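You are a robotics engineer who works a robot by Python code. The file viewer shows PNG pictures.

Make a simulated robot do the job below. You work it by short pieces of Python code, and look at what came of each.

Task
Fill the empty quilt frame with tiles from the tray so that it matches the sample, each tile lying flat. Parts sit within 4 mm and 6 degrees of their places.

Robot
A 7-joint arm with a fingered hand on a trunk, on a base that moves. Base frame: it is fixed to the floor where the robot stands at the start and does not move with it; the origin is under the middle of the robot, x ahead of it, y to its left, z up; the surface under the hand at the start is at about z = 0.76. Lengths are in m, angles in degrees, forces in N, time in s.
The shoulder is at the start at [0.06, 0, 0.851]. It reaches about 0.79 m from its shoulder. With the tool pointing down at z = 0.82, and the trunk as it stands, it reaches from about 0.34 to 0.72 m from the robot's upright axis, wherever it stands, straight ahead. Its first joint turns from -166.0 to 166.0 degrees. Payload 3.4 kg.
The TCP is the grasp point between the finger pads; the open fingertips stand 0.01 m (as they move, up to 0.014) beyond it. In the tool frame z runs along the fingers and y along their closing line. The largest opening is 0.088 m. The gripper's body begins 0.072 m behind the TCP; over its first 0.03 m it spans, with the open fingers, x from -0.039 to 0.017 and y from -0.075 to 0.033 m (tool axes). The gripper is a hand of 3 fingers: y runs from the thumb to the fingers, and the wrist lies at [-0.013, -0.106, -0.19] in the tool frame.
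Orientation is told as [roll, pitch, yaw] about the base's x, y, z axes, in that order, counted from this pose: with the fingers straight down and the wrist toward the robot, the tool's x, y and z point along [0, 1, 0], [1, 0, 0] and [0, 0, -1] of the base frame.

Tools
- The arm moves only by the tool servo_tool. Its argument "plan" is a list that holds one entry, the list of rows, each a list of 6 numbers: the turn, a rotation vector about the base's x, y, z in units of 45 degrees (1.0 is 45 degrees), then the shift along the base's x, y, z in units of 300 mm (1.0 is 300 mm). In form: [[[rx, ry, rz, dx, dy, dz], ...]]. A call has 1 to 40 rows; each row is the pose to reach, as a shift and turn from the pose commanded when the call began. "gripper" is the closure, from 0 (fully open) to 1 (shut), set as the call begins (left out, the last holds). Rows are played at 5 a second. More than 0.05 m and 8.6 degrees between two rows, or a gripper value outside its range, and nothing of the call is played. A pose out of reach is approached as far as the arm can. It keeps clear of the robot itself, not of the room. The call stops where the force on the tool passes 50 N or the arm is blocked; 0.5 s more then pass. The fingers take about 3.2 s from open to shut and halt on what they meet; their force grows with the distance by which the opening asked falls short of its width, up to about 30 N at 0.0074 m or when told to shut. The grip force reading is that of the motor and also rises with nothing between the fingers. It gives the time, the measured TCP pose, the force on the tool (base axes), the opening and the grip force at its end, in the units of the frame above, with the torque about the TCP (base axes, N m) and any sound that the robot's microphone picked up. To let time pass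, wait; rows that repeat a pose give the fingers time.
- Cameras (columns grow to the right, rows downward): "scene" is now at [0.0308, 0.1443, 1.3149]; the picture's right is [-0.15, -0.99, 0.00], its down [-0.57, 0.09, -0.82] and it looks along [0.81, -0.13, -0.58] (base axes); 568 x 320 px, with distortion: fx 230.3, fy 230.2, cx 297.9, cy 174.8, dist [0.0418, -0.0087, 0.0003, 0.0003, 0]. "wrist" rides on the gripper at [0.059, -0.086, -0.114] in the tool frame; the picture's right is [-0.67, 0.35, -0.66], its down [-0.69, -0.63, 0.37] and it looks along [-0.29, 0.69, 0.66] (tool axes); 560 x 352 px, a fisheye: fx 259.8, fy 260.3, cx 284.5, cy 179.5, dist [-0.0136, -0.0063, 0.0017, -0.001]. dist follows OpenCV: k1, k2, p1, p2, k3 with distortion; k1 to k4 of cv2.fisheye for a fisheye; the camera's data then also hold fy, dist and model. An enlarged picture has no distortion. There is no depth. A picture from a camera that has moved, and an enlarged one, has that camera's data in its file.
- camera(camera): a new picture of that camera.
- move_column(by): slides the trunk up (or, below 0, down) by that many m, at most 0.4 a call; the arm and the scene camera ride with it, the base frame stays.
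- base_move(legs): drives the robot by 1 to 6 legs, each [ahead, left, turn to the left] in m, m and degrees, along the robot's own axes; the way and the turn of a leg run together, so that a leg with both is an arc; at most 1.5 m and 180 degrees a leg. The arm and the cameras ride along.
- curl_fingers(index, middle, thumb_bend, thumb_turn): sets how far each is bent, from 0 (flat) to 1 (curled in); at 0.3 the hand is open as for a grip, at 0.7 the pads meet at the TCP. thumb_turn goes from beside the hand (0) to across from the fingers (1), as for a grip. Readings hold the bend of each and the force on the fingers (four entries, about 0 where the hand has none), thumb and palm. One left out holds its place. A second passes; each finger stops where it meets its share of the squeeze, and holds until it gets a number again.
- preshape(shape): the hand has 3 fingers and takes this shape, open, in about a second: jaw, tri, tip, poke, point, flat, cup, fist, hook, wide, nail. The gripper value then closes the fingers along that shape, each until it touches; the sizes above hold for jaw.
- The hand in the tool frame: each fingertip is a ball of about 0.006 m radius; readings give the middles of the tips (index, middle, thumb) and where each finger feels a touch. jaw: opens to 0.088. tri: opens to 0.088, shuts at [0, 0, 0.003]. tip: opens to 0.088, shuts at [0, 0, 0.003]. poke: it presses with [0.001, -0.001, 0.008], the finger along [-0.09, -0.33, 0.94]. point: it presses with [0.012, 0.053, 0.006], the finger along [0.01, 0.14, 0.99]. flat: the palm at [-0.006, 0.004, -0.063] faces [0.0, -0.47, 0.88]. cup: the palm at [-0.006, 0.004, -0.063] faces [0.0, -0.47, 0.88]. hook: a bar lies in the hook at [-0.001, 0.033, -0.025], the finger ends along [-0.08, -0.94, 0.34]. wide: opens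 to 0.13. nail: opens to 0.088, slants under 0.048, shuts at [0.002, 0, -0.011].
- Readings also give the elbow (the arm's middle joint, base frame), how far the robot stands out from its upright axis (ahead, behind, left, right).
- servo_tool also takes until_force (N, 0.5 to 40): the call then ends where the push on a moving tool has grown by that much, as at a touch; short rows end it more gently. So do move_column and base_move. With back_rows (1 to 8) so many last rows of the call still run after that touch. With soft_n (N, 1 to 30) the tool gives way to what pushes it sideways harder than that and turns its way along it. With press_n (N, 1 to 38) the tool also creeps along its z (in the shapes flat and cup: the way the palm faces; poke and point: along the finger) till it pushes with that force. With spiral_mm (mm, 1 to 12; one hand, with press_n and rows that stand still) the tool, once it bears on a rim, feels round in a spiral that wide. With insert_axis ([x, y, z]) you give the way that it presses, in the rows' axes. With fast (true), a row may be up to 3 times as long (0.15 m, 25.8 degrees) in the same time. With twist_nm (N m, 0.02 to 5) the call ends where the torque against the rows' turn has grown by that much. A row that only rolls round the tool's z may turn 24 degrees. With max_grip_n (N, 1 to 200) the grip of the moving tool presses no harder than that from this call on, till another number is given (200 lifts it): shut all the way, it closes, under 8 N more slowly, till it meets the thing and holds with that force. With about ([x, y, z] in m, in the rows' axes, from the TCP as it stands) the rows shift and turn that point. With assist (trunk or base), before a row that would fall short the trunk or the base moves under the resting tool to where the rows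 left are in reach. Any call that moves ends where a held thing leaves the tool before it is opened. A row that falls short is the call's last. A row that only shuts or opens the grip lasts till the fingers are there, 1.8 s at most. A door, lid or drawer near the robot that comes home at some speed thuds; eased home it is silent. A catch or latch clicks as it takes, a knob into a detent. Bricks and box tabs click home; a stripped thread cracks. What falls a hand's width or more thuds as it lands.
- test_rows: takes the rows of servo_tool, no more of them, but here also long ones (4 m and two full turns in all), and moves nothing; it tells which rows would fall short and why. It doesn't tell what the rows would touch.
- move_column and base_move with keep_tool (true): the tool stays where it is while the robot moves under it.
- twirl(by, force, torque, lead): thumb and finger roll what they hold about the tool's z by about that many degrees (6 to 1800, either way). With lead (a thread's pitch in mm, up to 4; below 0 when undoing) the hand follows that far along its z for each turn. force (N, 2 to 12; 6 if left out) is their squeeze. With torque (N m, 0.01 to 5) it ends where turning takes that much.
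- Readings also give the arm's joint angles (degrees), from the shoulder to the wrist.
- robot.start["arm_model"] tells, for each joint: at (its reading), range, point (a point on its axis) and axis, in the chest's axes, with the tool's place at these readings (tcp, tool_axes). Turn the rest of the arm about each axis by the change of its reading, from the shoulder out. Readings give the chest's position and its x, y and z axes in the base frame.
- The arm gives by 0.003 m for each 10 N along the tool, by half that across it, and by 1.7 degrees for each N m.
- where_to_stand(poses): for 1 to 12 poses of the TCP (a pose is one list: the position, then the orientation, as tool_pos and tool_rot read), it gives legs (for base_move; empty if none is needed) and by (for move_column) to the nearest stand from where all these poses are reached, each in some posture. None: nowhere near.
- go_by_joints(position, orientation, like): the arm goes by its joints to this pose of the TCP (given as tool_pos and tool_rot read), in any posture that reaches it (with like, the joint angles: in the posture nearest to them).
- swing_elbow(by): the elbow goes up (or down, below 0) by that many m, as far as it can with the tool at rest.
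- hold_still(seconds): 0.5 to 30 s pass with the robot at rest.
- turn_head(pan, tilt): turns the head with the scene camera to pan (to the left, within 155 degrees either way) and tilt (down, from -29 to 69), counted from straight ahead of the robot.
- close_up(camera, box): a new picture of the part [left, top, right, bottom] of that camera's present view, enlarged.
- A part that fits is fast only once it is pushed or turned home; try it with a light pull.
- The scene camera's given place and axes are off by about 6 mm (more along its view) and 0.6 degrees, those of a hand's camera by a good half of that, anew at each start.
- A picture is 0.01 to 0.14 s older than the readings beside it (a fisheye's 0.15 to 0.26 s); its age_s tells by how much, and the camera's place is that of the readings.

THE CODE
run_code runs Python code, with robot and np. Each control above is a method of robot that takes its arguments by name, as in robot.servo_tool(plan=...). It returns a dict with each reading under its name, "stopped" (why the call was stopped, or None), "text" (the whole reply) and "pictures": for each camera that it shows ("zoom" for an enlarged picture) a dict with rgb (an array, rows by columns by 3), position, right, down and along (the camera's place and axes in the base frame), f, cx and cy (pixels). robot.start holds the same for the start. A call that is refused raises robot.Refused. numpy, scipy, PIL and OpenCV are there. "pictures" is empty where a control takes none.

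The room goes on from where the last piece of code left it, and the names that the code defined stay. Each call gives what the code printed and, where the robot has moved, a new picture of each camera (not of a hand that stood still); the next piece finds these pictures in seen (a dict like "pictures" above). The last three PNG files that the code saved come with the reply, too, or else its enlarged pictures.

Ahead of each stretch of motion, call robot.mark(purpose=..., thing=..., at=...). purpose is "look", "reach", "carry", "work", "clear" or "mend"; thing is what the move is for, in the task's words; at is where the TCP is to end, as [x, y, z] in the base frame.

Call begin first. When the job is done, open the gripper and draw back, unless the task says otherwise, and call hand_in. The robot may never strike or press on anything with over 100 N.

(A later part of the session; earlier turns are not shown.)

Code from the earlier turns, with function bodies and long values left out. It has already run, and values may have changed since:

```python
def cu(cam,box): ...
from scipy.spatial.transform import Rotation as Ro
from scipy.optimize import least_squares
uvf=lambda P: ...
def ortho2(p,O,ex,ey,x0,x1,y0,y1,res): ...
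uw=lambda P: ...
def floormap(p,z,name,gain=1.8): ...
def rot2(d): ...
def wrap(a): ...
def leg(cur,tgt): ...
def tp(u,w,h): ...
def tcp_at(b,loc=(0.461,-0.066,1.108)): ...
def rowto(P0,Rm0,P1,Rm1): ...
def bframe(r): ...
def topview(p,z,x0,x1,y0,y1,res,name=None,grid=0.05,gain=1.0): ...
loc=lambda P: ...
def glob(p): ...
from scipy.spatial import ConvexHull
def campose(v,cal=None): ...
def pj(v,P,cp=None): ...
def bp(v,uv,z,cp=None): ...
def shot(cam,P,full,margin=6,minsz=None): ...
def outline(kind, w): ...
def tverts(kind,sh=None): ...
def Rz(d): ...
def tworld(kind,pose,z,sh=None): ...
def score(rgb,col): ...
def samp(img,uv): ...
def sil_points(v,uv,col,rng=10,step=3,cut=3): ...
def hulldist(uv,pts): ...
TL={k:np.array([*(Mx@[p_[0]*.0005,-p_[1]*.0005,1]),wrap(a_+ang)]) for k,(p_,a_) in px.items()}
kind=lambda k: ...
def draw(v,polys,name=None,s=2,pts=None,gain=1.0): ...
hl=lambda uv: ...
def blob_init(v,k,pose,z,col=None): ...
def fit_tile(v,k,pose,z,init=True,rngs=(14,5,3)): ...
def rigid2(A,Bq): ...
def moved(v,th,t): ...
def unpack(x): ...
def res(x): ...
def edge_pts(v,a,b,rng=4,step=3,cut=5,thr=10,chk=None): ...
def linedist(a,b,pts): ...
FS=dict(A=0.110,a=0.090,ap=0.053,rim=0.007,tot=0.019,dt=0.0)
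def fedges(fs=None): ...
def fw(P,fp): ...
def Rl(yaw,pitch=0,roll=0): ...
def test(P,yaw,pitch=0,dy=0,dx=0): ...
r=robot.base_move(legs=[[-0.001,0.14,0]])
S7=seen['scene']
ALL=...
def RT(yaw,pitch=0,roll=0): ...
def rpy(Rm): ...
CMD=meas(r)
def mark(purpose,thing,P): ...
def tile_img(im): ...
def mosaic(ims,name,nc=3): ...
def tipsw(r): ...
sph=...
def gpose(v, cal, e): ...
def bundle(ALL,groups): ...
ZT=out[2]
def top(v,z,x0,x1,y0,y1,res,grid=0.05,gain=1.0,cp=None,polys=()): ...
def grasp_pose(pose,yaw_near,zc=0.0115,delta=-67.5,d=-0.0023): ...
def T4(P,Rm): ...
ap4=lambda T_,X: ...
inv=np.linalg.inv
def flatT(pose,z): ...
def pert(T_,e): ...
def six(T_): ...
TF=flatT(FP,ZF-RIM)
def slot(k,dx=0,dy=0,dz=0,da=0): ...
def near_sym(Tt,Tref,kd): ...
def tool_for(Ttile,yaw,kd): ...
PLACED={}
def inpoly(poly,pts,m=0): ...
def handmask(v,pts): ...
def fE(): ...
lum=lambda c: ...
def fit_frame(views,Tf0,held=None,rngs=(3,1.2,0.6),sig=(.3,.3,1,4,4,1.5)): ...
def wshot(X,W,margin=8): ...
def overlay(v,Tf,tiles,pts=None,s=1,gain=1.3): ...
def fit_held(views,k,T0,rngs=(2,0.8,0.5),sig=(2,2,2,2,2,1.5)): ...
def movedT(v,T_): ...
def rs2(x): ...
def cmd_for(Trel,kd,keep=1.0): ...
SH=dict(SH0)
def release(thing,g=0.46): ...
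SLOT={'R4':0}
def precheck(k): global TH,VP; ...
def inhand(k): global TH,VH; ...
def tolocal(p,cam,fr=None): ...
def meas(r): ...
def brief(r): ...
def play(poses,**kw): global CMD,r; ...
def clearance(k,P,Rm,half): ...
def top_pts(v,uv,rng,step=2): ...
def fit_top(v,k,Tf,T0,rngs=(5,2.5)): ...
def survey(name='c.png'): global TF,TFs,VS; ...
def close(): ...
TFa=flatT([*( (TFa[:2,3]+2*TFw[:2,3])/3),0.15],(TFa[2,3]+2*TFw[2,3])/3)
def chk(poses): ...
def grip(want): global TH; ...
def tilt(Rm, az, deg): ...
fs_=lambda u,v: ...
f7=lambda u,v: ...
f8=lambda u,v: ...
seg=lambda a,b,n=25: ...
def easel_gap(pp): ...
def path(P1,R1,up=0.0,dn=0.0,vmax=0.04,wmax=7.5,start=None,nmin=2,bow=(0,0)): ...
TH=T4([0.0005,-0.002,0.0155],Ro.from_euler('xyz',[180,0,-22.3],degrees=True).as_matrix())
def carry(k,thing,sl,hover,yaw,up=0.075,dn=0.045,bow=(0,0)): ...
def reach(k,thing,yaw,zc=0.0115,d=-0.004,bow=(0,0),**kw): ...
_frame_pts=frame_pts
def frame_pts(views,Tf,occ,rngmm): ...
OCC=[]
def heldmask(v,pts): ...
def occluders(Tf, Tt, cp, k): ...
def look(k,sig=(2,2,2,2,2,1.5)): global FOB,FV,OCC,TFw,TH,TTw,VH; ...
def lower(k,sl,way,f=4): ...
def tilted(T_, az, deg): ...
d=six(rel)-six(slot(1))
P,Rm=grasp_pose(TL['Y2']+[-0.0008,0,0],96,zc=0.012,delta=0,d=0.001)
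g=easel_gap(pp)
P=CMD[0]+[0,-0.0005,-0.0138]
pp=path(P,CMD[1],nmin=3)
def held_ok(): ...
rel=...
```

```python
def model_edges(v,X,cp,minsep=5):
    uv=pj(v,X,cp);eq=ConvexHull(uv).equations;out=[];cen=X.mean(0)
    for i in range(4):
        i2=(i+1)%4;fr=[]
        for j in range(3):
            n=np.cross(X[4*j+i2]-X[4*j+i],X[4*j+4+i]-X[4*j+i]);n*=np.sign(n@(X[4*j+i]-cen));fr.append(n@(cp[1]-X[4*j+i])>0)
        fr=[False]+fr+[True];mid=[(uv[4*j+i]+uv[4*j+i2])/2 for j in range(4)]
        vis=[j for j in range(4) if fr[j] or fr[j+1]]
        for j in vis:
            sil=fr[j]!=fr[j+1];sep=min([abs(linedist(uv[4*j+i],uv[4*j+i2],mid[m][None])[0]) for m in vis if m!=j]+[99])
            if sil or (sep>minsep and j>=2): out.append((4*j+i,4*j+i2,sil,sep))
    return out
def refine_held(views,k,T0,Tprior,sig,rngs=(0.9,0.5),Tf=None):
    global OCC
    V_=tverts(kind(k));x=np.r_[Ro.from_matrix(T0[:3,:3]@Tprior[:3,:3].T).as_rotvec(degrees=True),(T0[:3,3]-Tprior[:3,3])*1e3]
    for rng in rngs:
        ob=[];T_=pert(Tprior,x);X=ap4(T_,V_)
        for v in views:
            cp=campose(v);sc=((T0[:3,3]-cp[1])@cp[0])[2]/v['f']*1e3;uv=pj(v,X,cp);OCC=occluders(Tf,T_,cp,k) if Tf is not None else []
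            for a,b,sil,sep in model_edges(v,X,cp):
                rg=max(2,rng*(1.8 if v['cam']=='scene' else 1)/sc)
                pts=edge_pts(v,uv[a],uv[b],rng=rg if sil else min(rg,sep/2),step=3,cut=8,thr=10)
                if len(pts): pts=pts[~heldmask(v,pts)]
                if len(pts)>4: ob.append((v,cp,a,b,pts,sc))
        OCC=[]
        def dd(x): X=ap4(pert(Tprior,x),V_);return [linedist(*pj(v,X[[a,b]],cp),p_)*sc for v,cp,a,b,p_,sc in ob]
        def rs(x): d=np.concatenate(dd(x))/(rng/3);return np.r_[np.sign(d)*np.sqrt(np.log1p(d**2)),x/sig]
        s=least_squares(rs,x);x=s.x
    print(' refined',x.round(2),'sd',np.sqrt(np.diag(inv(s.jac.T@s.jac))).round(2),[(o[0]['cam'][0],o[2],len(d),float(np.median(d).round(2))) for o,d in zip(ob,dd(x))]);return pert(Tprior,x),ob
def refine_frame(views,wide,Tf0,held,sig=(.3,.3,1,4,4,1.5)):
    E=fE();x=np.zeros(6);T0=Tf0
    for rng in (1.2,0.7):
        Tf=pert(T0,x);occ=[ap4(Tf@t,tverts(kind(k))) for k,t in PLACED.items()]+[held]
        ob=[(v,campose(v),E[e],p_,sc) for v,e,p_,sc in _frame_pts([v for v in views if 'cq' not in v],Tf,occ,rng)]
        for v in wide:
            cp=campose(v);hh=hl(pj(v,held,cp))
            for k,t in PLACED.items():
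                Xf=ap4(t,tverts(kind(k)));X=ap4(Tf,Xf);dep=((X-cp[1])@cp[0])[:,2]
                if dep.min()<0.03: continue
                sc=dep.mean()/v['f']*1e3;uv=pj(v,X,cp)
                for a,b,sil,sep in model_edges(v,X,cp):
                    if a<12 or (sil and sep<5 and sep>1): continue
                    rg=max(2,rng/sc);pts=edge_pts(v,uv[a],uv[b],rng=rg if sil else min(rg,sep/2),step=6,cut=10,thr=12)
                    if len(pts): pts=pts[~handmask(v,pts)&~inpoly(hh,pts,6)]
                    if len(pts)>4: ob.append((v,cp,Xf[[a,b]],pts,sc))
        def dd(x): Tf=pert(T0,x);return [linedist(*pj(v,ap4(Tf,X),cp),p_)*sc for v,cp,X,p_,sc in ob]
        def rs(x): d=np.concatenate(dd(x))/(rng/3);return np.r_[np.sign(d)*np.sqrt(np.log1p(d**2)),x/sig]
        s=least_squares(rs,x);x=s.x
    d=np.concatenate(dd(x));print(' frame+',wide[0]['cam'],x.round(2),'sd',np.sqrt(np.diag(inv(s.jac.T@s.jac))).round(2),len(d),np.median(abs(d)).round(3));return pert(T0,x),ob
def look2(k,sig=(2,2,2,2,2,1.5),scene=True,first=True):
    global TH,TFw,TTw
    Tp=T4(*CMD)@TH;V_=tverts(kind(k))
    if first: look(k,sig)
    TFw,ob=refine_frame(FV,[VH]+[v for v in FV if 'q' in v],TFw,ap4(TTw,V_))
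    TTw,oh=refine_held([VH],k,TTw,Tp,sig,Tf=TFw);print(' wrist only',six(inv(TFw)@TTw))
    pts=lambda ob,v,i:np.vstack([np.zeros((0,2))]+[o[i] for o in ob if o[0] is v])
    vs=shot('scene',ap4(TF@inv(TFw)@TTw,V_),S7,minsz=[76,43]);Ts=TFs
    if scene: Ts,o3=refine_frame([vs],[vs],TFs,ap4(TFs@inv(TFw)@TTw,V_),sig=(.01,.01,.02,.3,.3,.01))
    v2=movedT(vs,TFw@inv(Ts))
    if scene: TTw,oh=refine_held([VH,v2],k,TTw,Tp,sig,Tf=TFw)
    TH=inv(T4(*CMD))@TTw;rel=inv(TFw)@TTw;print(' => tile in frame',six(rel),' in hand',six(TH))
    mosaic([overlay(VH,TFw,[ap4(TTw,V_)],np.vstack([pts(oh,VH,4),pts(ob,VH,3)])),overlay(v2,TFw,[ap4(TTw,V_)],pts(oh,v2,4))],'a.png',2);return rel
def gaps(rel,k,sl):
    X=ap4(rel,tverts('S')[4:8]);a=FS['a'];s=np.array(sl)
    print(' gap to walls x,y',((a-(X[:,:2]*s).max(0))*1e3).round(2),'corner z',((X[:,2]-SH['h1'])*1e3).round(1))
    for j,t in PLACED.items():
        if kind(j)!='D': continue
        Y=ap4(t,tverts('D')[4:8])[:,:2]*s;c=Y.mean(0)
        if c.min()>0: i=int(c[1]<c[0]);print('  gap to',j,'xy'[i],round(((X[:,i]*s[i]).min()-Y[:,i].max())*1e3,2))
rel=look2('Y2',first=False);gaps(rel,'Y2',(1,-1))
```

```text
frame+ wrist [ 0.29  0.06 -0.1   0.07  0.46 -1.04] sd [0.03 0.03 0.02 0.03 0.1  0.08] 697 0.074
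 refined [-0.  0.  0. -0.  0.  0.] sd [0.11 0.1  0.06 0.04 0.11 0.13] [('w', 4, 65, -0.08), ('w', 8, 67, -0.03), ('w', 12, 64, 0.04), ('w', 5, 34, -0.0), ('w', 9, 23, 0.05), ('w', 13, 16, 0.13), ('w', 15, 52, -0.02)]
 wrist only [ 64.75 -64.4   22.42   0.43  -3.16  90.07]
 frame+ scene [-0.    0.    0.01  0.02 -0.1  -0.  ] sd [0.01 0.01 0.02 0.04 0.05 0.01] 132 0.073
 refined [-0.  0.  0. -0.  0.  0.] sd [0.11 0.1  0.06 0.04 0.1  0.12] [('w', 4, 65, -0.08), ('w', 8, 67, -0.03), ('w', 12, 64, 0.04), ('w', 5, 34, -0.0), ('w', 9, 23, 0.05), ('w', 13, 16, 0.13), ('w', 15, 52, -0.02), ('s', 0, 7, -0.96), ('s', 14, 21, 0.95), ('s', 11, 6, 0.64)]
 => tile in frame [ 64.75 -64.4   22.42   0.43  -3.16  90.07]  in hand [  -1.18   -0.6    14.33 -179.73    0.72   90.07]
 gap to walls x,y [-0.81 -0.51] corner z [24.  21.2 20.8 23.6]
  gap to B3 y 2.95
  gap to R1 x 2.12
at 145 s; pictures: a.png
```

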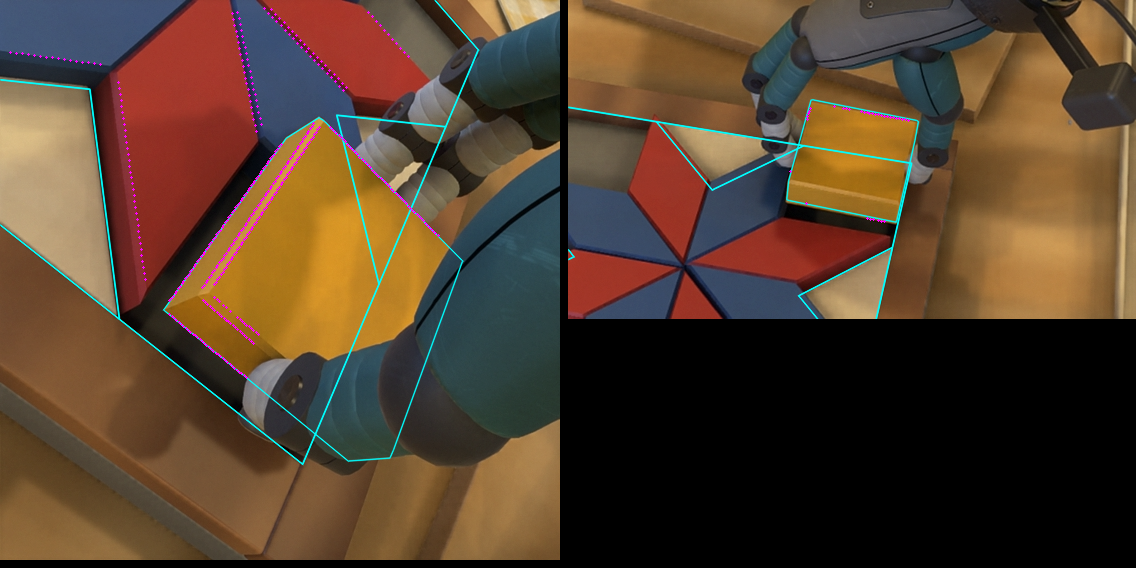

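```python
from scipy.optimize import least_squares as _ls
def least_squares(f,x0,**kw):
    x0=np.array(x0,float);s=_ls(lambda d:f(x0+d),np.zeros(len(x0)),**kw);s.x=s.x+x0;return s
refine_held.__defaults__=((1.3,0.8,0.5),None)
rel=look2('Y2',first=False);gaps(rel,'Y2',(1,-1))
rel=look2('Y2',first=False);gaps(rel,'Y2',(1,-1))
```

```text
frame+ wrist [ 0.01  0.    0.   -0.    0.03 -0.02] sd [0.03 0.03 0.02 0.03 0.1  0.08] 696 0.076
 refined [-0.21  0.28  0.12 -0.18 -0.15  0.19] sd [0.1  0.09 0.05 0.04 0.11 0.12] [('w', 4, 66, -0.0), ('w', 8, 66, -0.03), ('w', 12, 64, 0.04), ('w', 5, 34, 0.0), ('w', 9, 23, -0.03), ('w', 13, 14, 0.05), ('w', 15, 52, -0.01)]
 wrist only [ 64.57 -64.58  22.64   0.71  -2.94  90.18]
 frame+ scene [-0.    0.    0.01  0.01 -0.08 -0.  ] sd [0.01 0.01 0.02 0.04 0.05 0.01] 132 0.075
 refined [ 1.01  0.53  0.52  0.24  1.51 -1.57] sd [0.08 0.08 0.05 0.04 0.08 0.07] [('w', 4, 65, 0.0), ('w', 8, 67, -0.03), ('w', 12, 64, 0.05), ('w', 5, 34, -0.46), ('w', 9, 23, -0.02), ('w', 13, 14, 0.12), ('w', 15, 52, -0.04), ('s', 0, 31, -0.34), ('s', 14, 30, -0.02)]
 => tile in frame [ 64.99 -62.92  20.88   0.95  -4.17  90.56]  in hand [  -1.42    0.83   15.96 -179.19    1.74   89.58]
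 gap to walls x,y [-1.27  0.74] corner z [23.2 19.4 18.6 22.3]
  gap to B3 y 1.29
  gap to R1 x 2.16
 frame+ wrist [ 0.  0.  0. -0.  0. -0.] sd [0.03 0.03 0.02 0.03 0.1  0.08] 696 0.076
 refined [-1.21 -0.25 -0.39 -0.41 -1.64  1.74] sd [0.1  0.08 0.05 0.04 0.11 0.12] [('w', 4, 66, -0.0), ('w', 8, 66, -0.03), ('w', 12, 64, 0.04), ('w', 5, 34, -0.0), ('w', 9, 23, -0.03), ('w', 13, 14, 0.06), ('w', 15, 52, -0.01)]
 wrist only [ 64.57 -64.56  22.62   0.71  -2.96  90.19]
 frame+ scene [-0.    0.    0.01  0.01 -0.08 -0.  ] sd [0.01 0.01 0.02 0.04 0.05 0.01] 133 0.073
 refined [ 0.02 -0.    0.    0.01  0.02 -0.02] sd [0.08 0.08 0.05 0.04 0.08 0.07] [('w', 4, 65, 0.0), ('w', 8, 67, -0.03), ('w', 12, 64, 0.06), ('w', 5, 34, -0.47), ('w', 9, 23, -0.02), ('w', 13, 14, 0.12), ('w', 15, 52, -0.04), ('s', 0, 31, -0.33), ('s', 14, 30, -0.03)]
 => tile in frame [ 64.99 -62.9   20.86   0.94  -4.19  90.56]  in hand [  -1.43    0.85   15.98 -179.19    1.75   89.58]
 gap to walls x,y [-1.28  0.76] corner z [23.2 19.4 18.6 22.3]
  gap to B3 y 1.27
  gap to R1 x 2.17
at 145 s; pictures: a.png
```

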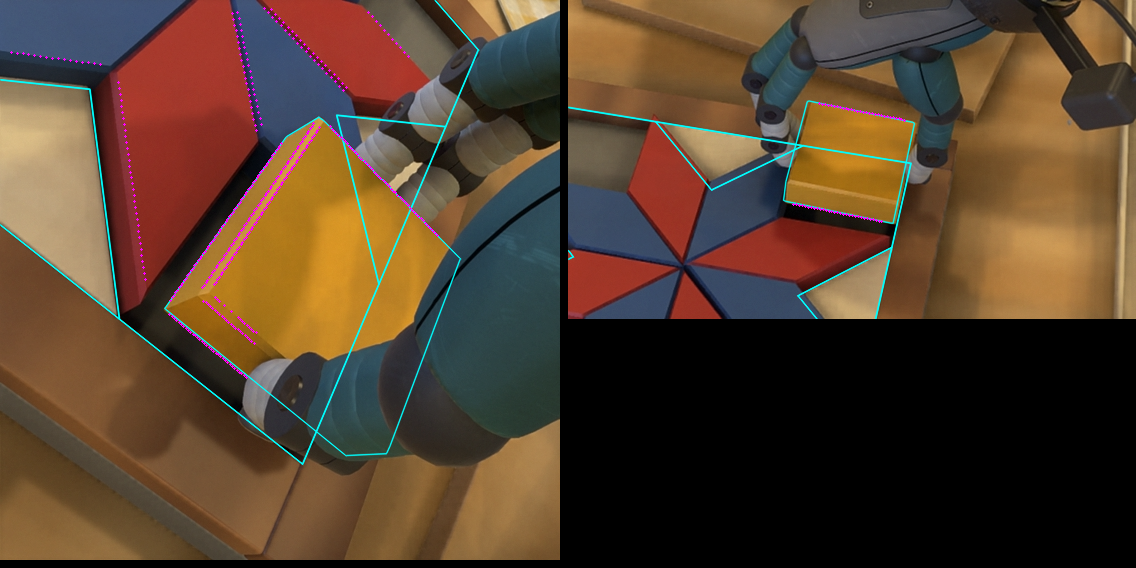

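```python
rel=look2('Y2',first=False,scene=False);TFw=pert(TFw,[0,0,0,0,0,1.3])
def lower2(k,sl,way,az,deg,f=3,scene=True):
    tg=[cmd_for(tilted(slot(sl,*(np.array(w_[:3])*1e-3)),az,deg),kind(k)) for w_ in way]
    play(tg+[tg[-1]],until_force=f);rel=look2(k,sig=(.5,.5,2,1,1,.3),scene=scene);gaps(rel,k,sl);return rel
rel=lower2('Y2',(1,-1),[(-0.7,1.1,17.5),(-0.7,1.1,13),(-0.7,1.1,9.4)],-90,3)
```

```text
frame+ wrist [ 0.  0.  0. -0.  0. -0.] sd [0.03 0.03 0.02 0.03 0.1  0.08] 696 0.076
 refined [-1.23 -0.25 -0.39 -0.42 -1.66  1.75] sd [0.1  0.08 0.05 0.04 0.11 0.12] [('w', 4, 66, -0.0), ('w', 8, 66, -0.03), ('w', 12, 64, 0.04), ('w', 5, 34, -0.0), ('w', 9, 23, -0.03), ('w', 13, 14, 0.06), ('w', 15, 52, -0.01)]
 wrist only [ 64.58 -64.56  22.62   0.71  -2.96  90.19]
 => tile in frame [ 64.58 -64.56  22.62   0.71  -2.96  90.19]  in hand [  -1.     -0.73   14.15 -179.44    0.52   89.96]
t 146.3 stop None P [531.6 257.1 801.2] rpy [-0.8 -2.6 90.4] err [ 1.7 -0.7  1. ] [-0.01 -0.06  0.08] F [-0.5 -0.5 -0.5] w 0.0465 gf 8.2 [4.8, 3.0, 0.0, 0.0, 8.0, 0.0] 
  tips [[0.0049, 0.0292, 0.0035], [-0.0101, 0.0301, 0.0029], [-0.0003, -0.0301, 0.0029]] q [-12.4, 48.9, 6.4, 71.3, 41.5, 55.1, -97.7] trunk [-0.439, 0.151] {'touch': [[0.0045, 0.0244, 0.0025], [-0.01, 0.0248, 0.0042], [0.0002, -0.0262, 0.0032]], "joints allow a turn about the tool's z of": [170.0, -30.0]}
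 frame wrist [-0.42  0.11  0.06 -0.31 -0.42 -0.23] sd [0.06 0.04 0.05 0.16 0.13 0.16] n 186 med 0.057
 held [ 0.03 -0.27  0.14  2.44 -0.23  0.04] sd [0.35 0.33 0.31 0.17 0.19 0.22] [(86, 0.02)]
 tile in frame [ 64.34 -61.15   9.21  -0.62  -3.52  90.32]  in hand [  -3.44   -0.97   14.14 -179.71    0.55   89.8 ]
  {('tb', 1): (25, -0.16), ('tb', 2): (27, 0.03), ('tb', 3): (35, 0.08), ('in1', 1): (16, 0.08), ('in2', 1): (20, 0.03), ('in1', 2): (15, -0.03), ('in2', 2): (20, -0.02), ('in1', 3): (20, -0.11), ('in2', 3): (8, -0.39)}
 frame+ wrist [ 0.48 -0.43 -0.57 -0.31  0.98 -1.43] sd [0.03 0.03 0.02 0.03 0.08 0.07] 645 0.085
 refined [ 0.11  0.13  0.17  1.32 -0.27  0.05] sd [0.1  0.12 0.07 0.05 0.1  0.12] [('w', 4, 58, -0.05), ('w', 8, 67, 0.03), ('w', 5, 33, -0.01), ('w', 9, 21, -0.01), ('w', 13, 17, 0.04), ('w', 15, 50, 0.01)]
 wrist only [ 64.22 -61.45  10.69   0.22  -3.12  90.87]
 frame+ scene [ 0.    0.   -0.02 -0.05 -0.   -0.  ] sd [0.01 0.01 0.02 0.05 0.05 0.01] 118 0.134
 refined [ 0.18  0.12  0.16  1.35 -0.21 -0.03] sd [0.07 0.12 0.07 0.04 0.06 0.07] [('w', 4, 57, -0.08), ('w', 8, 67, 0.02), ('w', 5, 33, -0.02), ('w', 9, 21, -0.0), ('w', 13, 17, 0.04), ('w', 15, 50, 0.0), ('s', 5, 11, 0.05), ('s', 11, 7, 0.73)]
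 => tile in frame [ 64.25 -61.38  10.62   0.21  -3.19  90.86]  in hand [  -2.35   -0.95   14.19 -179.31    0.7    89.81]
 gap to walls x,y [-0.65  2.17] corner z [12.1  9.3  9.1 11.9]
  gap to B3 y -0.41
  gap to R1 x 1.27
at 146 s; pictures: scene, wrist, a.png
```

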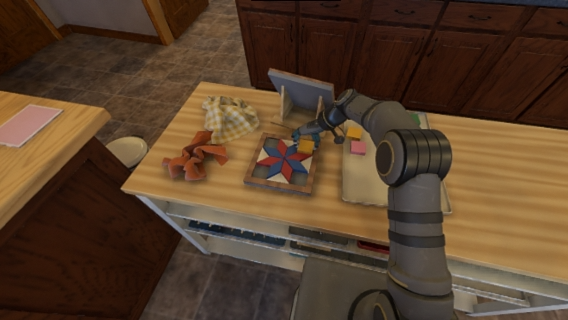

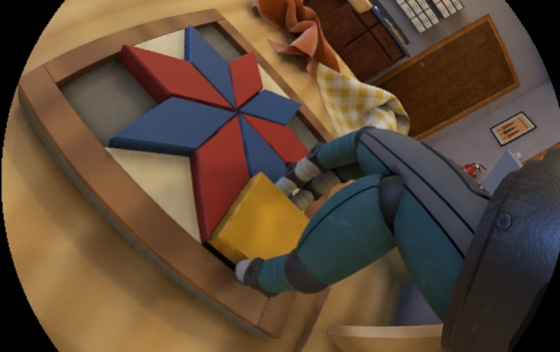

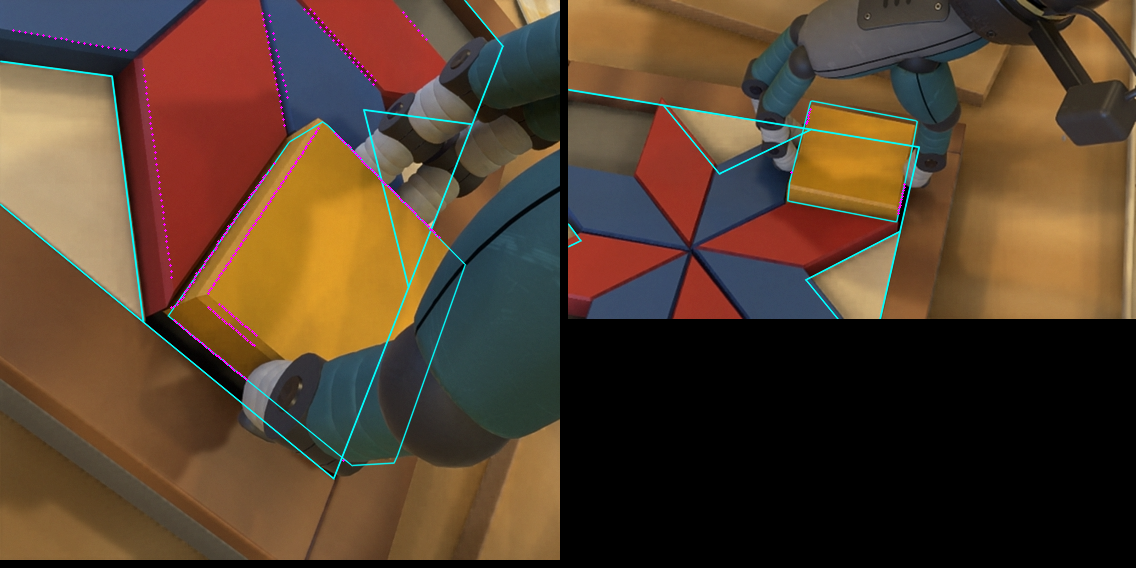

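```python
TH=T4(np.array([-1.,-0.73,14.15])*1e-3,Ro.from_euler('xyz',[-179.44,0.52,89.96],degrees=True).as_matrix());TTw=T4(*CMD)@TH
refine_held.__defaults__=((0.6,0.45),None)
rel=look2('Y2',sig=(.5,.5,2,1,1,.3),first=False);gaps(rel,'Y2',(1,-1))
def inside(rel,sl): return ((FS['a']-(ap4(rel,tverts('S')[4:8])[:,:2]*np.array(sl)).max(0))*1e3).min()
def after(sl):
    v=shot('scene',ap4(TF@slot(sl),tverts('S')),S7,minsz=[60,34]);w=tolocal(cu('wrist',[165,140,345,305]),'wrist')
    mosaic([draw(v,[pj(v,ap4(TFs@slot(sl),tverts('S')[12:]))],None,1,gain=1.4),draw(w,[pj(w,ap4(TFw@slot(sl),tverts('S')[12:]))],None,1,gain=1.4)],'c.png',2)
if inside(rel,(1,-1))>0.1:
    release("yellow square tile",0.33);after((1,-1))
```

```text
frame+ wrist [ 0.01  0.01  0.01 -0.02  0.05 -0.03] sd [0.03 0.03 0.02 0.03 0.08 0.07] 647 0.088
 refined [ 0.08 -0.38 -0.05  0.06 -0.32  0.1 ] sd [0.09 0.16 0.07 0.07 0.09 0.1 ] [('w', 8, 66, -0.06), ('w', 12, 65, 0.05), ('w', 5, 34, -0.0), ('w', 9, 24, -0.02), ('w', 13, 20, 0.03), ('w', 15, 52, -0.01)]
 wrist only [ 62.96 -61.55  10.81  -0.3   -3.07  90.66]
 frame+ scene [ 0.    0.   -0.01 -0.24 -0.15 -0.  ] sd [0.01 0.01 0.02 0.04 0.04 0.01] 120 0.108
 refined [ 0.18 -0.38 -0.04  0.1  -0.19 -0.04] sd [0.07 0.17 0.06 0.07 0.05 0.06] [('w', 8, 66, -0.06), ('w', 12, 65, 0.05), ('w', 5, 34, -0.03), ('w', 9, 24, -0.01), ('w', 13, 20, 0.04), ('w', 15, 52, -0.02), ('s', 5, 12, 0.04), ('s', 11, 6, 0.64)]
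 => tile in frame [ 63.01 -61.43  10.67  -0.3   -3.17  90.67]  in hand [  -1.1    -0.93   14.18 -179.83    0.7    89.99]
 gap to walls x,y [0.68 2.22] corner z [12.   9.1  9.4 12.2]
  gap to B3 y -0.28
  gap to R1 x 0.1
t 147.4 stop None P [531.7 257.  801.3] rpy [-0.8 -2.6 90.4] err [ 1.8 -0.7  1.1] [-0.01 -0.06  0.08] F [-0.1 -0.   0.1] w 0.0592 gf 0.0 [0.1, 0.0, 0.0, 0.0, 0.0, 0.0] 
  tips [[0.0049, 0.0353, 0.0028], [-0.0099, 0.0347, 0.0027], [0.0002, -0.0357, 0.0032]] q [-12.4, 48.9, 6.4, 71.3, 41.5, 55.1, -97.7] trunk [-0.439, 0.151] {'mean force': [0.04, -0.16, -0.25], "joints allow a turn about the tool's z of": [170.0, -30.0]}
at 147 s; pictures: scene, wrist, a.png, c.png
```

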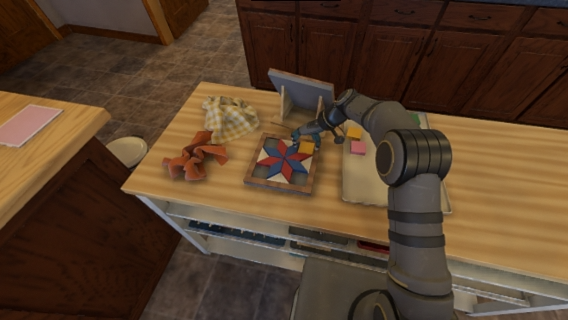

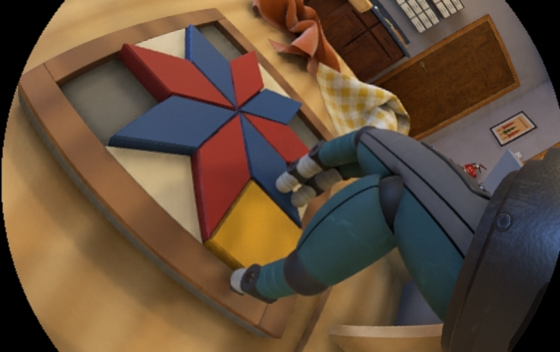

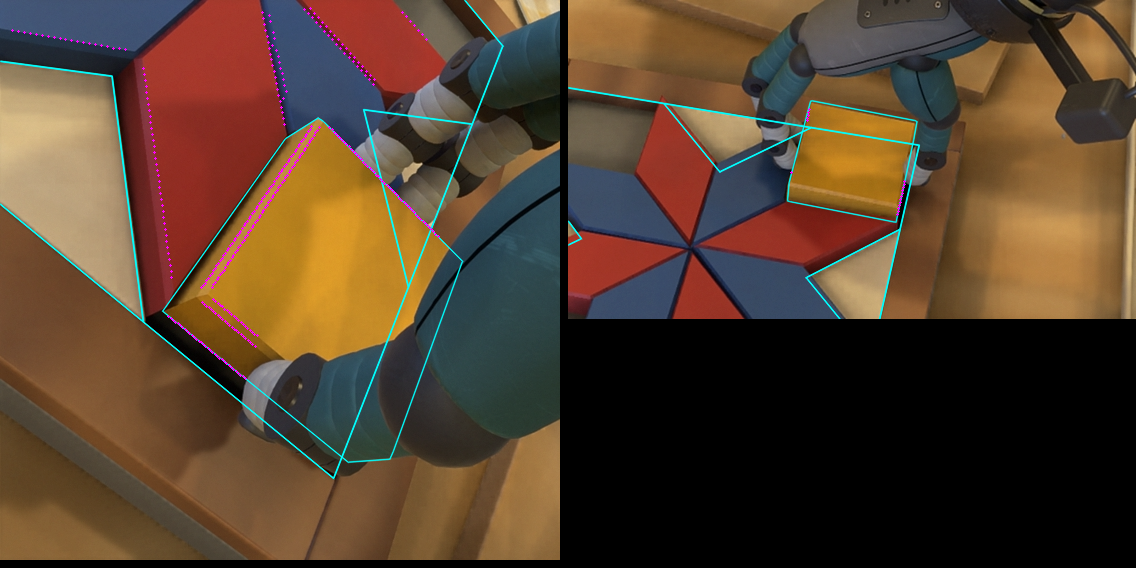

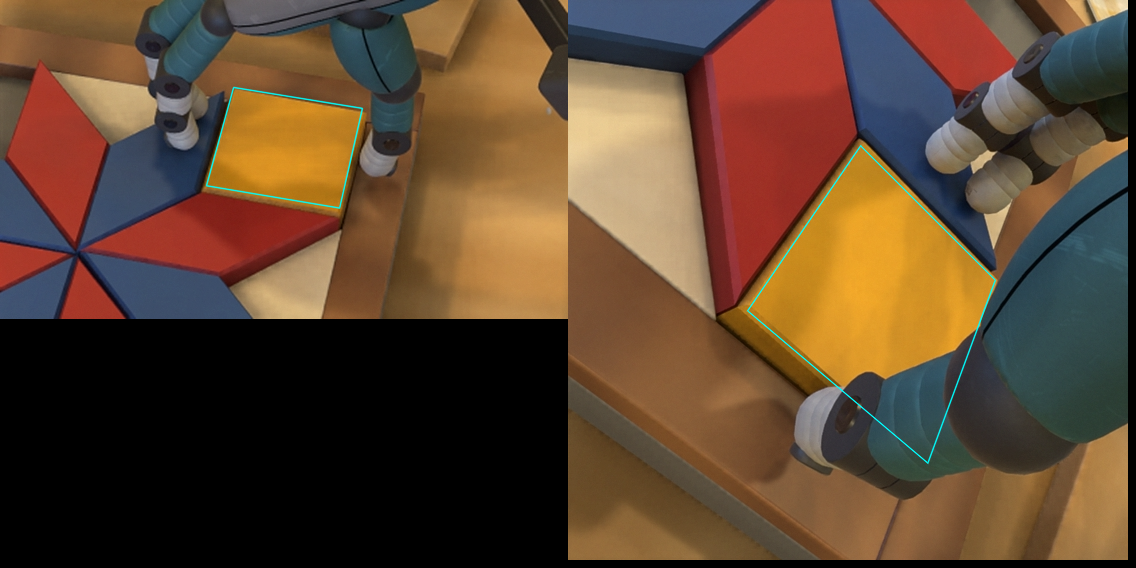

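```python
PLACED['Y2']=slot((1,-1));SLOT['Y2']=(1,-1)
v=[o['v'] for o in ALL if o['k']=='Y1' and o['g']=='s7'][0]
T_,ob,e=fit_top(v,'P1',np.eye(4),flatT(TL['P1'],ZT),rngs=(7,4,2.5));TL['P1']=np.array([T_[0,3],T_[1,3],six(T_)[5]]);print(TL['P1'],e,[len(o) for o in ob])
for d in (0.006,0.009,0.012):
    P,Rm=grasp_pose(TL['Y1'],-5,zc=0.012,delta=0,d=d);print(d,P);clearance('Y1',P,Rm,0.0355)
P,Rm=grasp_pose(TL['Y1']+[-0.0005,0.001,0],-5,zc=0.012,delta=0,d=0.0105)
pp=path(P+[0,0,0.014],Rm,up=0.04,dn=0.04,bow=(-0.05,-0.035));pp+=[pp[-1]];g=easel_gap(pp);print(g,len(pp))
if g>0.025 and chk(pp):
    mark("reach","yellow square tile",P);play(pp);precheck('Y1');survey()
    v=tolocal(cu('wrist',[150,190,330,352]),'wrist');T_=T4(*CMD)@TH;off=T_[:3,3]-[*TL['Y1'][:2],ZT]
    draw(v,[hl(pj(v,t-[0,0,0.014]+0.006*sph)) for t in tipsw(r)]+[hl(pj(v,tworld('S',TL['P1'],ZT)+off))],'a.png',2,gain=1.4)
```

```text
[ 0.5854  0.0791 92.22  ] 0.07224553820566201 [33, 24, 32, 24]
0.006 [0.6537 0.1051 0.78  ]
[[('Y1', 3.4), ('P1', 72.5)], [('Y1', 3.4), ('P1', 70.6)], [('P1', 2.5), ('Y1', 3.9)], [('P1', -0.3), ('Y1', 7.4)]]
0.009 [0.654  0.1081 0.78  ]
[[('Y1', 3.4), ('P1', 72.9)], [('Y1', 3.4), ('P1', 71.0)], [('Y1', 3.9), ('P1', 4.3)], [('P1', 2.1), ('Y1', 7.4)]]
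0.012 [0.6543 0.1111 0.78  ]
[[('Y1', 3.4), ('P1', 73.5)], [('Y1', 3.4), ('P1', 71.4)], [('Y1', 3.9), ('P1', 6.5)], [('P1', 4.8), ('Y1', 7.4)]]
0.037 17
every row is in reach
t 151.2 stop None P [654.5 109.5 795.8] rpy [ 0.1 -0.  -5.5] err [ 0.9 -1.1  1.8] [ 0.1  -0.   -0.08] F [-0.2  0.4  0.2] w 0.0595 gf 0.0 [0.0, 0.1, 0.1, 0.0, 0.1, 0.0] 
  tips [[0.0049, 0.0353, 0.0028], [-0.0099, 0.0347, 0.0027], [0.0002, -0.0357, 0.0032]] q [-37.1, 55.3, -41.1, 72.9, 38.6, 27.9, -2.8] trunk [-0.439, 0.151] {"joints allow a turn about the tool's z of": [50.0, -70.0]}
 seen [-0.75  0.65 -0.05 -1.42] med 0.07 151 in hand [-10.87  -0.72  30.42 180.     0.     0.05]
 frame shift [ 0.06  0.09 -0.02] 0.12
  R4 0 off [-0.65  0.36] -0.03 [20, 21, 20, 20] 0.08
  B3 7 off [-1.75  1.36] -0.3 [24, 21, 25, 20] 0.06
  R1 6 off [-0.65  0.37] -1.37 [26, 25, 26, 25] 0.14
  B2 5 off [0.43 1.09] -0.56 [24, 26, 23, 27] 0.09
  R3 4 off [-1.03 -0.17] 0.38 [23, 23, 22, 24] 0.23
  B1 3 off [ 0.12 -0.38] -0.47 [27, 22, 26, 23] 0.09
  R2 2 off [-1.04 -0.6 ] -0.45 [26, 26, 26, 26] 0.14
  B4 1 off [-0.86 -1.2 ] -0.47 [21, 26, 21, 25] 0.08
  Y2 (1, -1) off [-1.2   0.05] -1.21 [20, 26, 20, 25] 0.19
at 151 s; pictures: scene, wrist, b.png, c.png, a.png
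```

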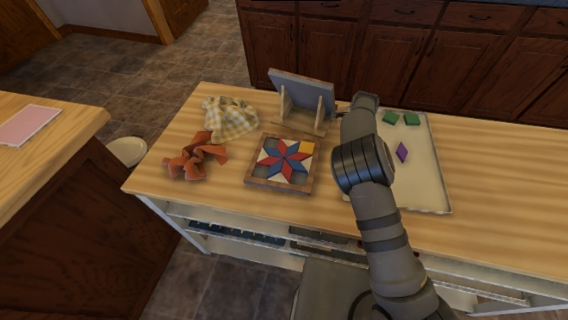

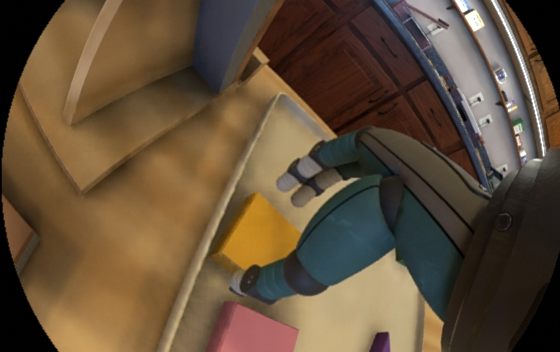

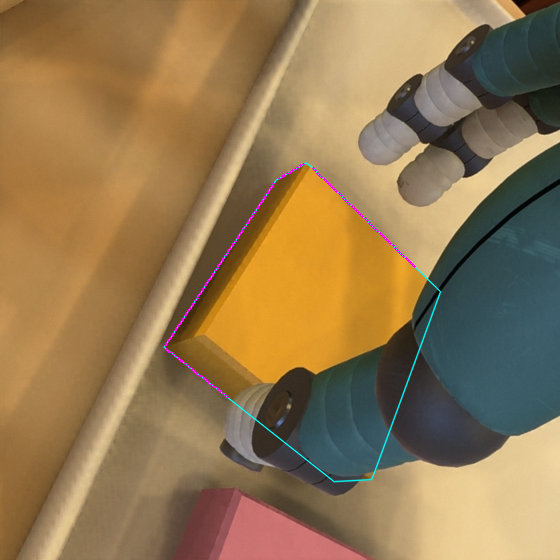

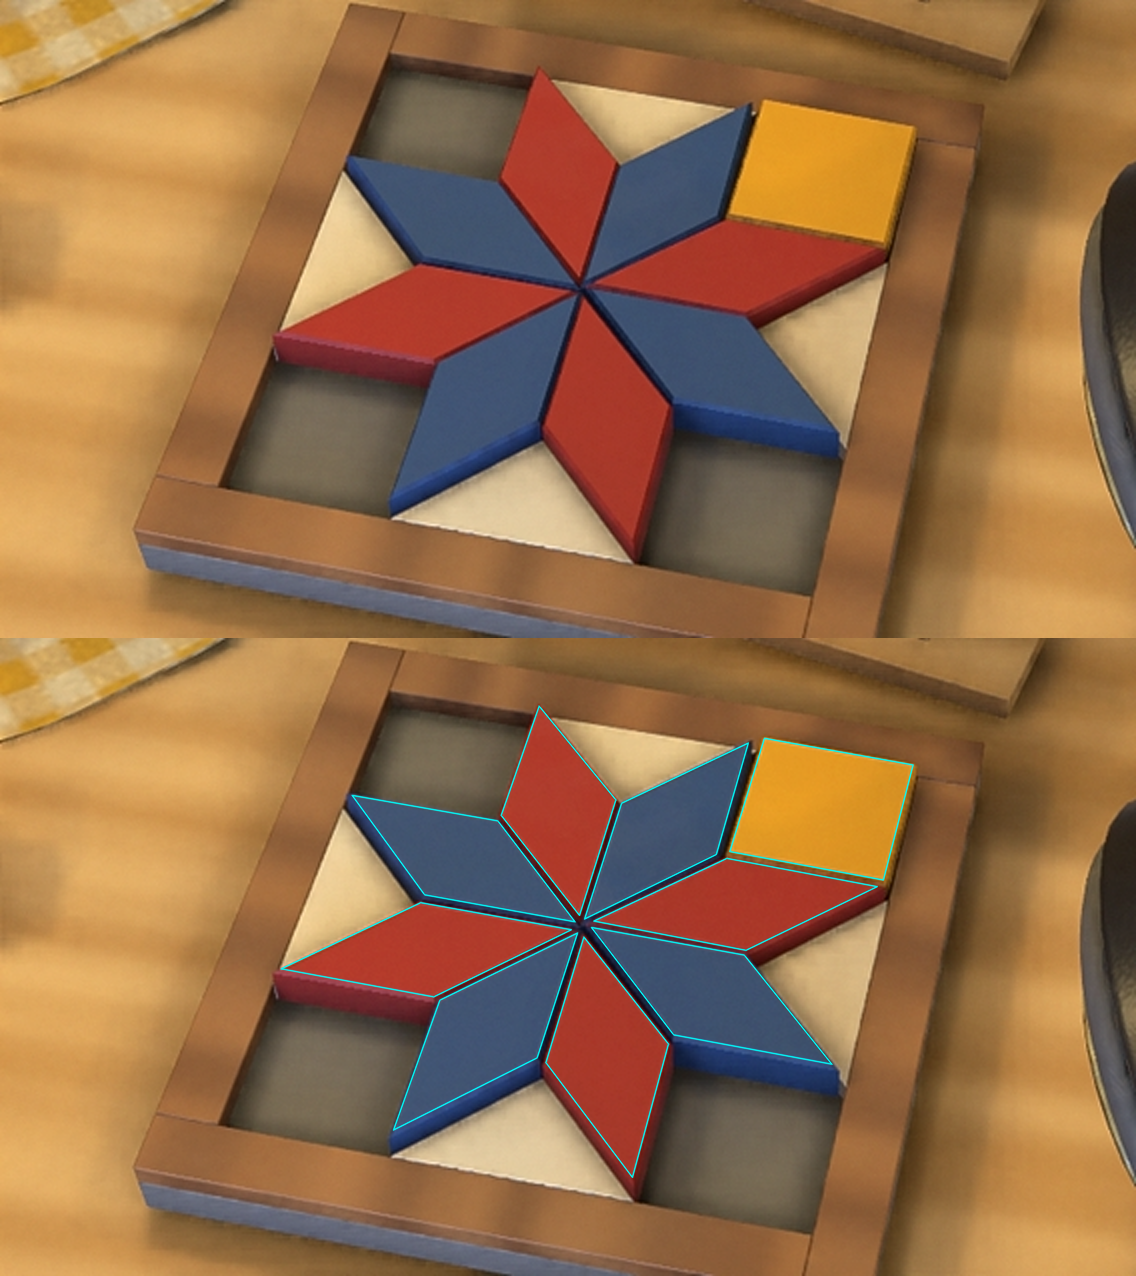

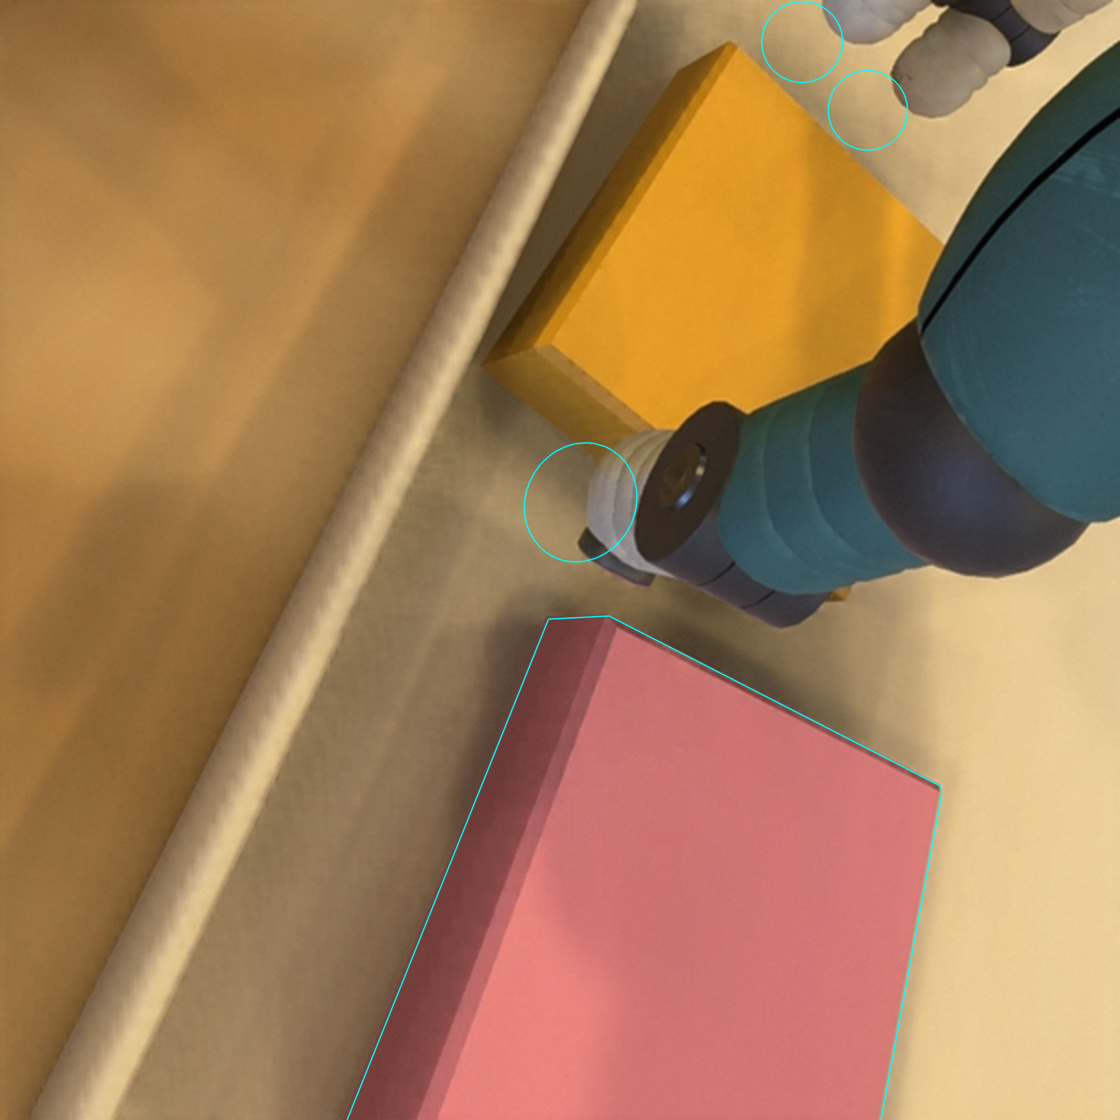

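```python
def inhand2(k):
    global TH
    inhand(k);T_=T4(*CMD)@TH;T2,o=refine_held([VH],k,T_,T_,(2,2,2,2,2,1.5));TH=inv(T4(*CMD))@T2;print(' in hand+',six(TH))
def carry2(k,thing,sl,hover,yaw,up=0.07,dn=0.04,bow=(0,0),scene=False):
    P,Rm=tool_for(TFa@hover,yaw,kind(k))
    st=(CMD[0]+[0,0,0.003],CMD[1]);pp=[st]+path(P,Rm,up=up,dn=dn,start=st,bow=bow)+[(P,Rm)]
    g=easel_gap(pp);print('easel gap',g)
    if g<0.025 or not chk(pp): return
    mark("carry",thing,tool_for(TFa@slot(sl),yaw,kind(k))[0]);play(pp)
    rel=look2(k,scene=scene);gaps(rel,k,sl);return rel
P=CMD[0]+[0,0,-0.0146];pp=path(P,CMD[1],nmin=3);play(pp+[pp[-1]]);precheck('Y1')
if not r['stopped'] and 13<TH[2,3]*1e3<17 and abs(TH[1,3])<0.003 and max(r['finger forces'])<0.5:
    close();inhand2('Y1')
    if held_ok(): rel=carry2('Y1',"yellow square tile",(-1,1),tilted(slot((-1,1),dx=-0.0005,dy=0,dz=0.0205),180,3),0,bow=(-0.035,-0.03))
```

```text
t 152.1 stop None P [654.3 108.8 778.9] rpy [ 0.1 -0.  -5.5] err [ 0.6 -1.8 -0.5] [ 0.1  -0.   -0.08] F [ 0.5  0.4 -0.3] w 0.0595 gf 0.1 [0.0, 0.1, 0.0, 0.0, 0.0, 0.1] 
  tips [[0.0049, 0.0353, 0.0028], [-0.0099, 0.0347, 0.0027], [0.0001, -0.037, 0.0031]] q [-36.5, 56.8, -39.8, 72.9, 39.1, 26.1, -3.0] trunk [-0.439, 0.151] {"joints allow a turn about the tool's z of": [50.0, -70.0]}
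 seen [-0.91 -0.02  0.13 -0.49] med 0.09 147 in hand [-11.55  -0.82  14.89 180.     0.    -0.13]
t 153.5 stop None P [654.3 108.6 778.8] rpy [ 0.1 -0.  -5.5] err [ 0.6 -1.9 -0.6] [ 0.1  -0.   -0.08] F [ 0.4  1.  -0.9] w 0.0468 gf 8.1 [4.6, 2.8, 0.0, 0.1, 7.4, 0.1] 
  tips [[0.0051, 0.028, 0.003], [-0.0098, 0.0283, 0.0027], [-0.0001, -0.032, 0.0029]] q [-36.5, 56.8, -39.8, 72.9, 39.1, 26.0, -3.0] trunk [-0.439, 0.151] {'mean force': [-0.03, 0.04, -0.23], 'touch': [[0.0054, 0.024, 0.0028], [-0.0105, 0.0239, 0.0027], [-0.0006, -0.0271, 0.0035]], "joints allow a turn about the tool's z of": [50.0, -70.0]}
 held [ 0.32 -0.02  0.81 -1.17  0.02  1.19] sd [0.16 0.13 0.06 0.07 0.05 0.08] [(146, 0.021)]
 in hand [ -11.65   -1.99   13.7  -179.99    0.32   -0.94]
 refined [-0.17 -0.2   0.04  0.05 -0.04 -0.04] sd [0.08 0.14 0.06 0.11 0.06 0.15] [('w', 4, 27, 0.03), ('w', 8, 18, -0.07), ('w', 12, 8, 0.03), ('w', 14, 38, 0.01), ('w', 7, 66, 0.02), ('w', 11, 67, -0.04), ('w', 15, 65, 0.02)]
 in hand+ [-11.68  -1.93  13.74 179.79   0.16  -0.98]
easel gap 0.041
every row is in reach
t 156.8 stop None P [408.  392.3 811.1] rpy [ 0.1 -2.8 -1.1] err [ 1.4 -1.4  0. ] [ 0.21 -0.   -0.27] F [-1.3 -0.1 -0.3] w 0.0467 gf 8.2 [4.8, 2.7, 0.0, 0.0, 7.5, 0.1] 
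  tips [[0.0051, 0.028, 0.003], [-0.0098, 0.0283, 0.0027], [-0.0001, -0.032, 0.0029]] q [-103.6, 58.8, -66.5, 91.6, 28.7, 35.7, 44.1] trunk [-0.439, 0.151] {'touch': [[0.0053, 0.0235, 0.0033], [-0.0101, 0.0249, 0.0031], [0.0003, -0.027, 0.0032]], "joints allow a turn about the tool's z of": [70.0, -150.0]}
 frame wrist [-0.13  0.11  0.07  0.42  0.68 -0.74] sd [0.03 0.04 0.02 0.05 0.04 0.05] n 188 med 0.064
 held [ 0.27  0.16 -0.25 -0.47  0.35  0.03] sd [0.14 0.11 0.06 0.05 0.04 0.06] [(157, 0.017)]
 tile in frame [-64.76  63.11  21.28  -2.95  -0.4   89.68]  in hand [-11.33  -2.4   13.69 179.96   0.42  -0.71]
  {('tb', 1): (35, 0.4), ('tb', 2): (32, 0.05), ('tb', 3): (20, -0.02), ('in2', 0): (11, 0.01), ('in1', 1): (20, -0.06), ('in2', 1): (21, -0.02), ('in1', 2): (9, -0.33), ('in2', 2): (19, -0.18), ('in1', 3): (21, 0.01)}
 frame+ wrist [ 0.03 -0.47 -0.01  0.78 -0.64 -0.8 ] sd [0.04 0.05 0.06 0.05 0.06 0.06] 380 0.052
 refined [ 0.33  0.17 -0.23 -0.56  0.41  0.14] sd [0.08 0.13 0.06 0.12 0.05 0.14] [('w', 4, 28, 0.01), ('w', 8, 18, -0.04), ('w', 12, 11, 0.03), ('w', 14, 38, 0.0), ('w', 7, 66, -0.0), ('w', 11, 68, -0.02), ('w', 15, 65, 0.02)]
 wrist only [-65.45  63.82  22.69  -2.48  -0.43  89.71]
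 => tile in frame [-65.45  63.82  22.69  -2.48  -0.43  89.71]  in hand [-11.28  -2.49  13.57 179.96   0.48  -0.73]
 gap to walls x,y [-1.63  0.04] corner z [21.8 21.4 23.6 24. ]
  gap to B1 y 1.42
  gap to R2 x 2.03
at 157 s; pictures: scene, wrist, b.png, a.png
```

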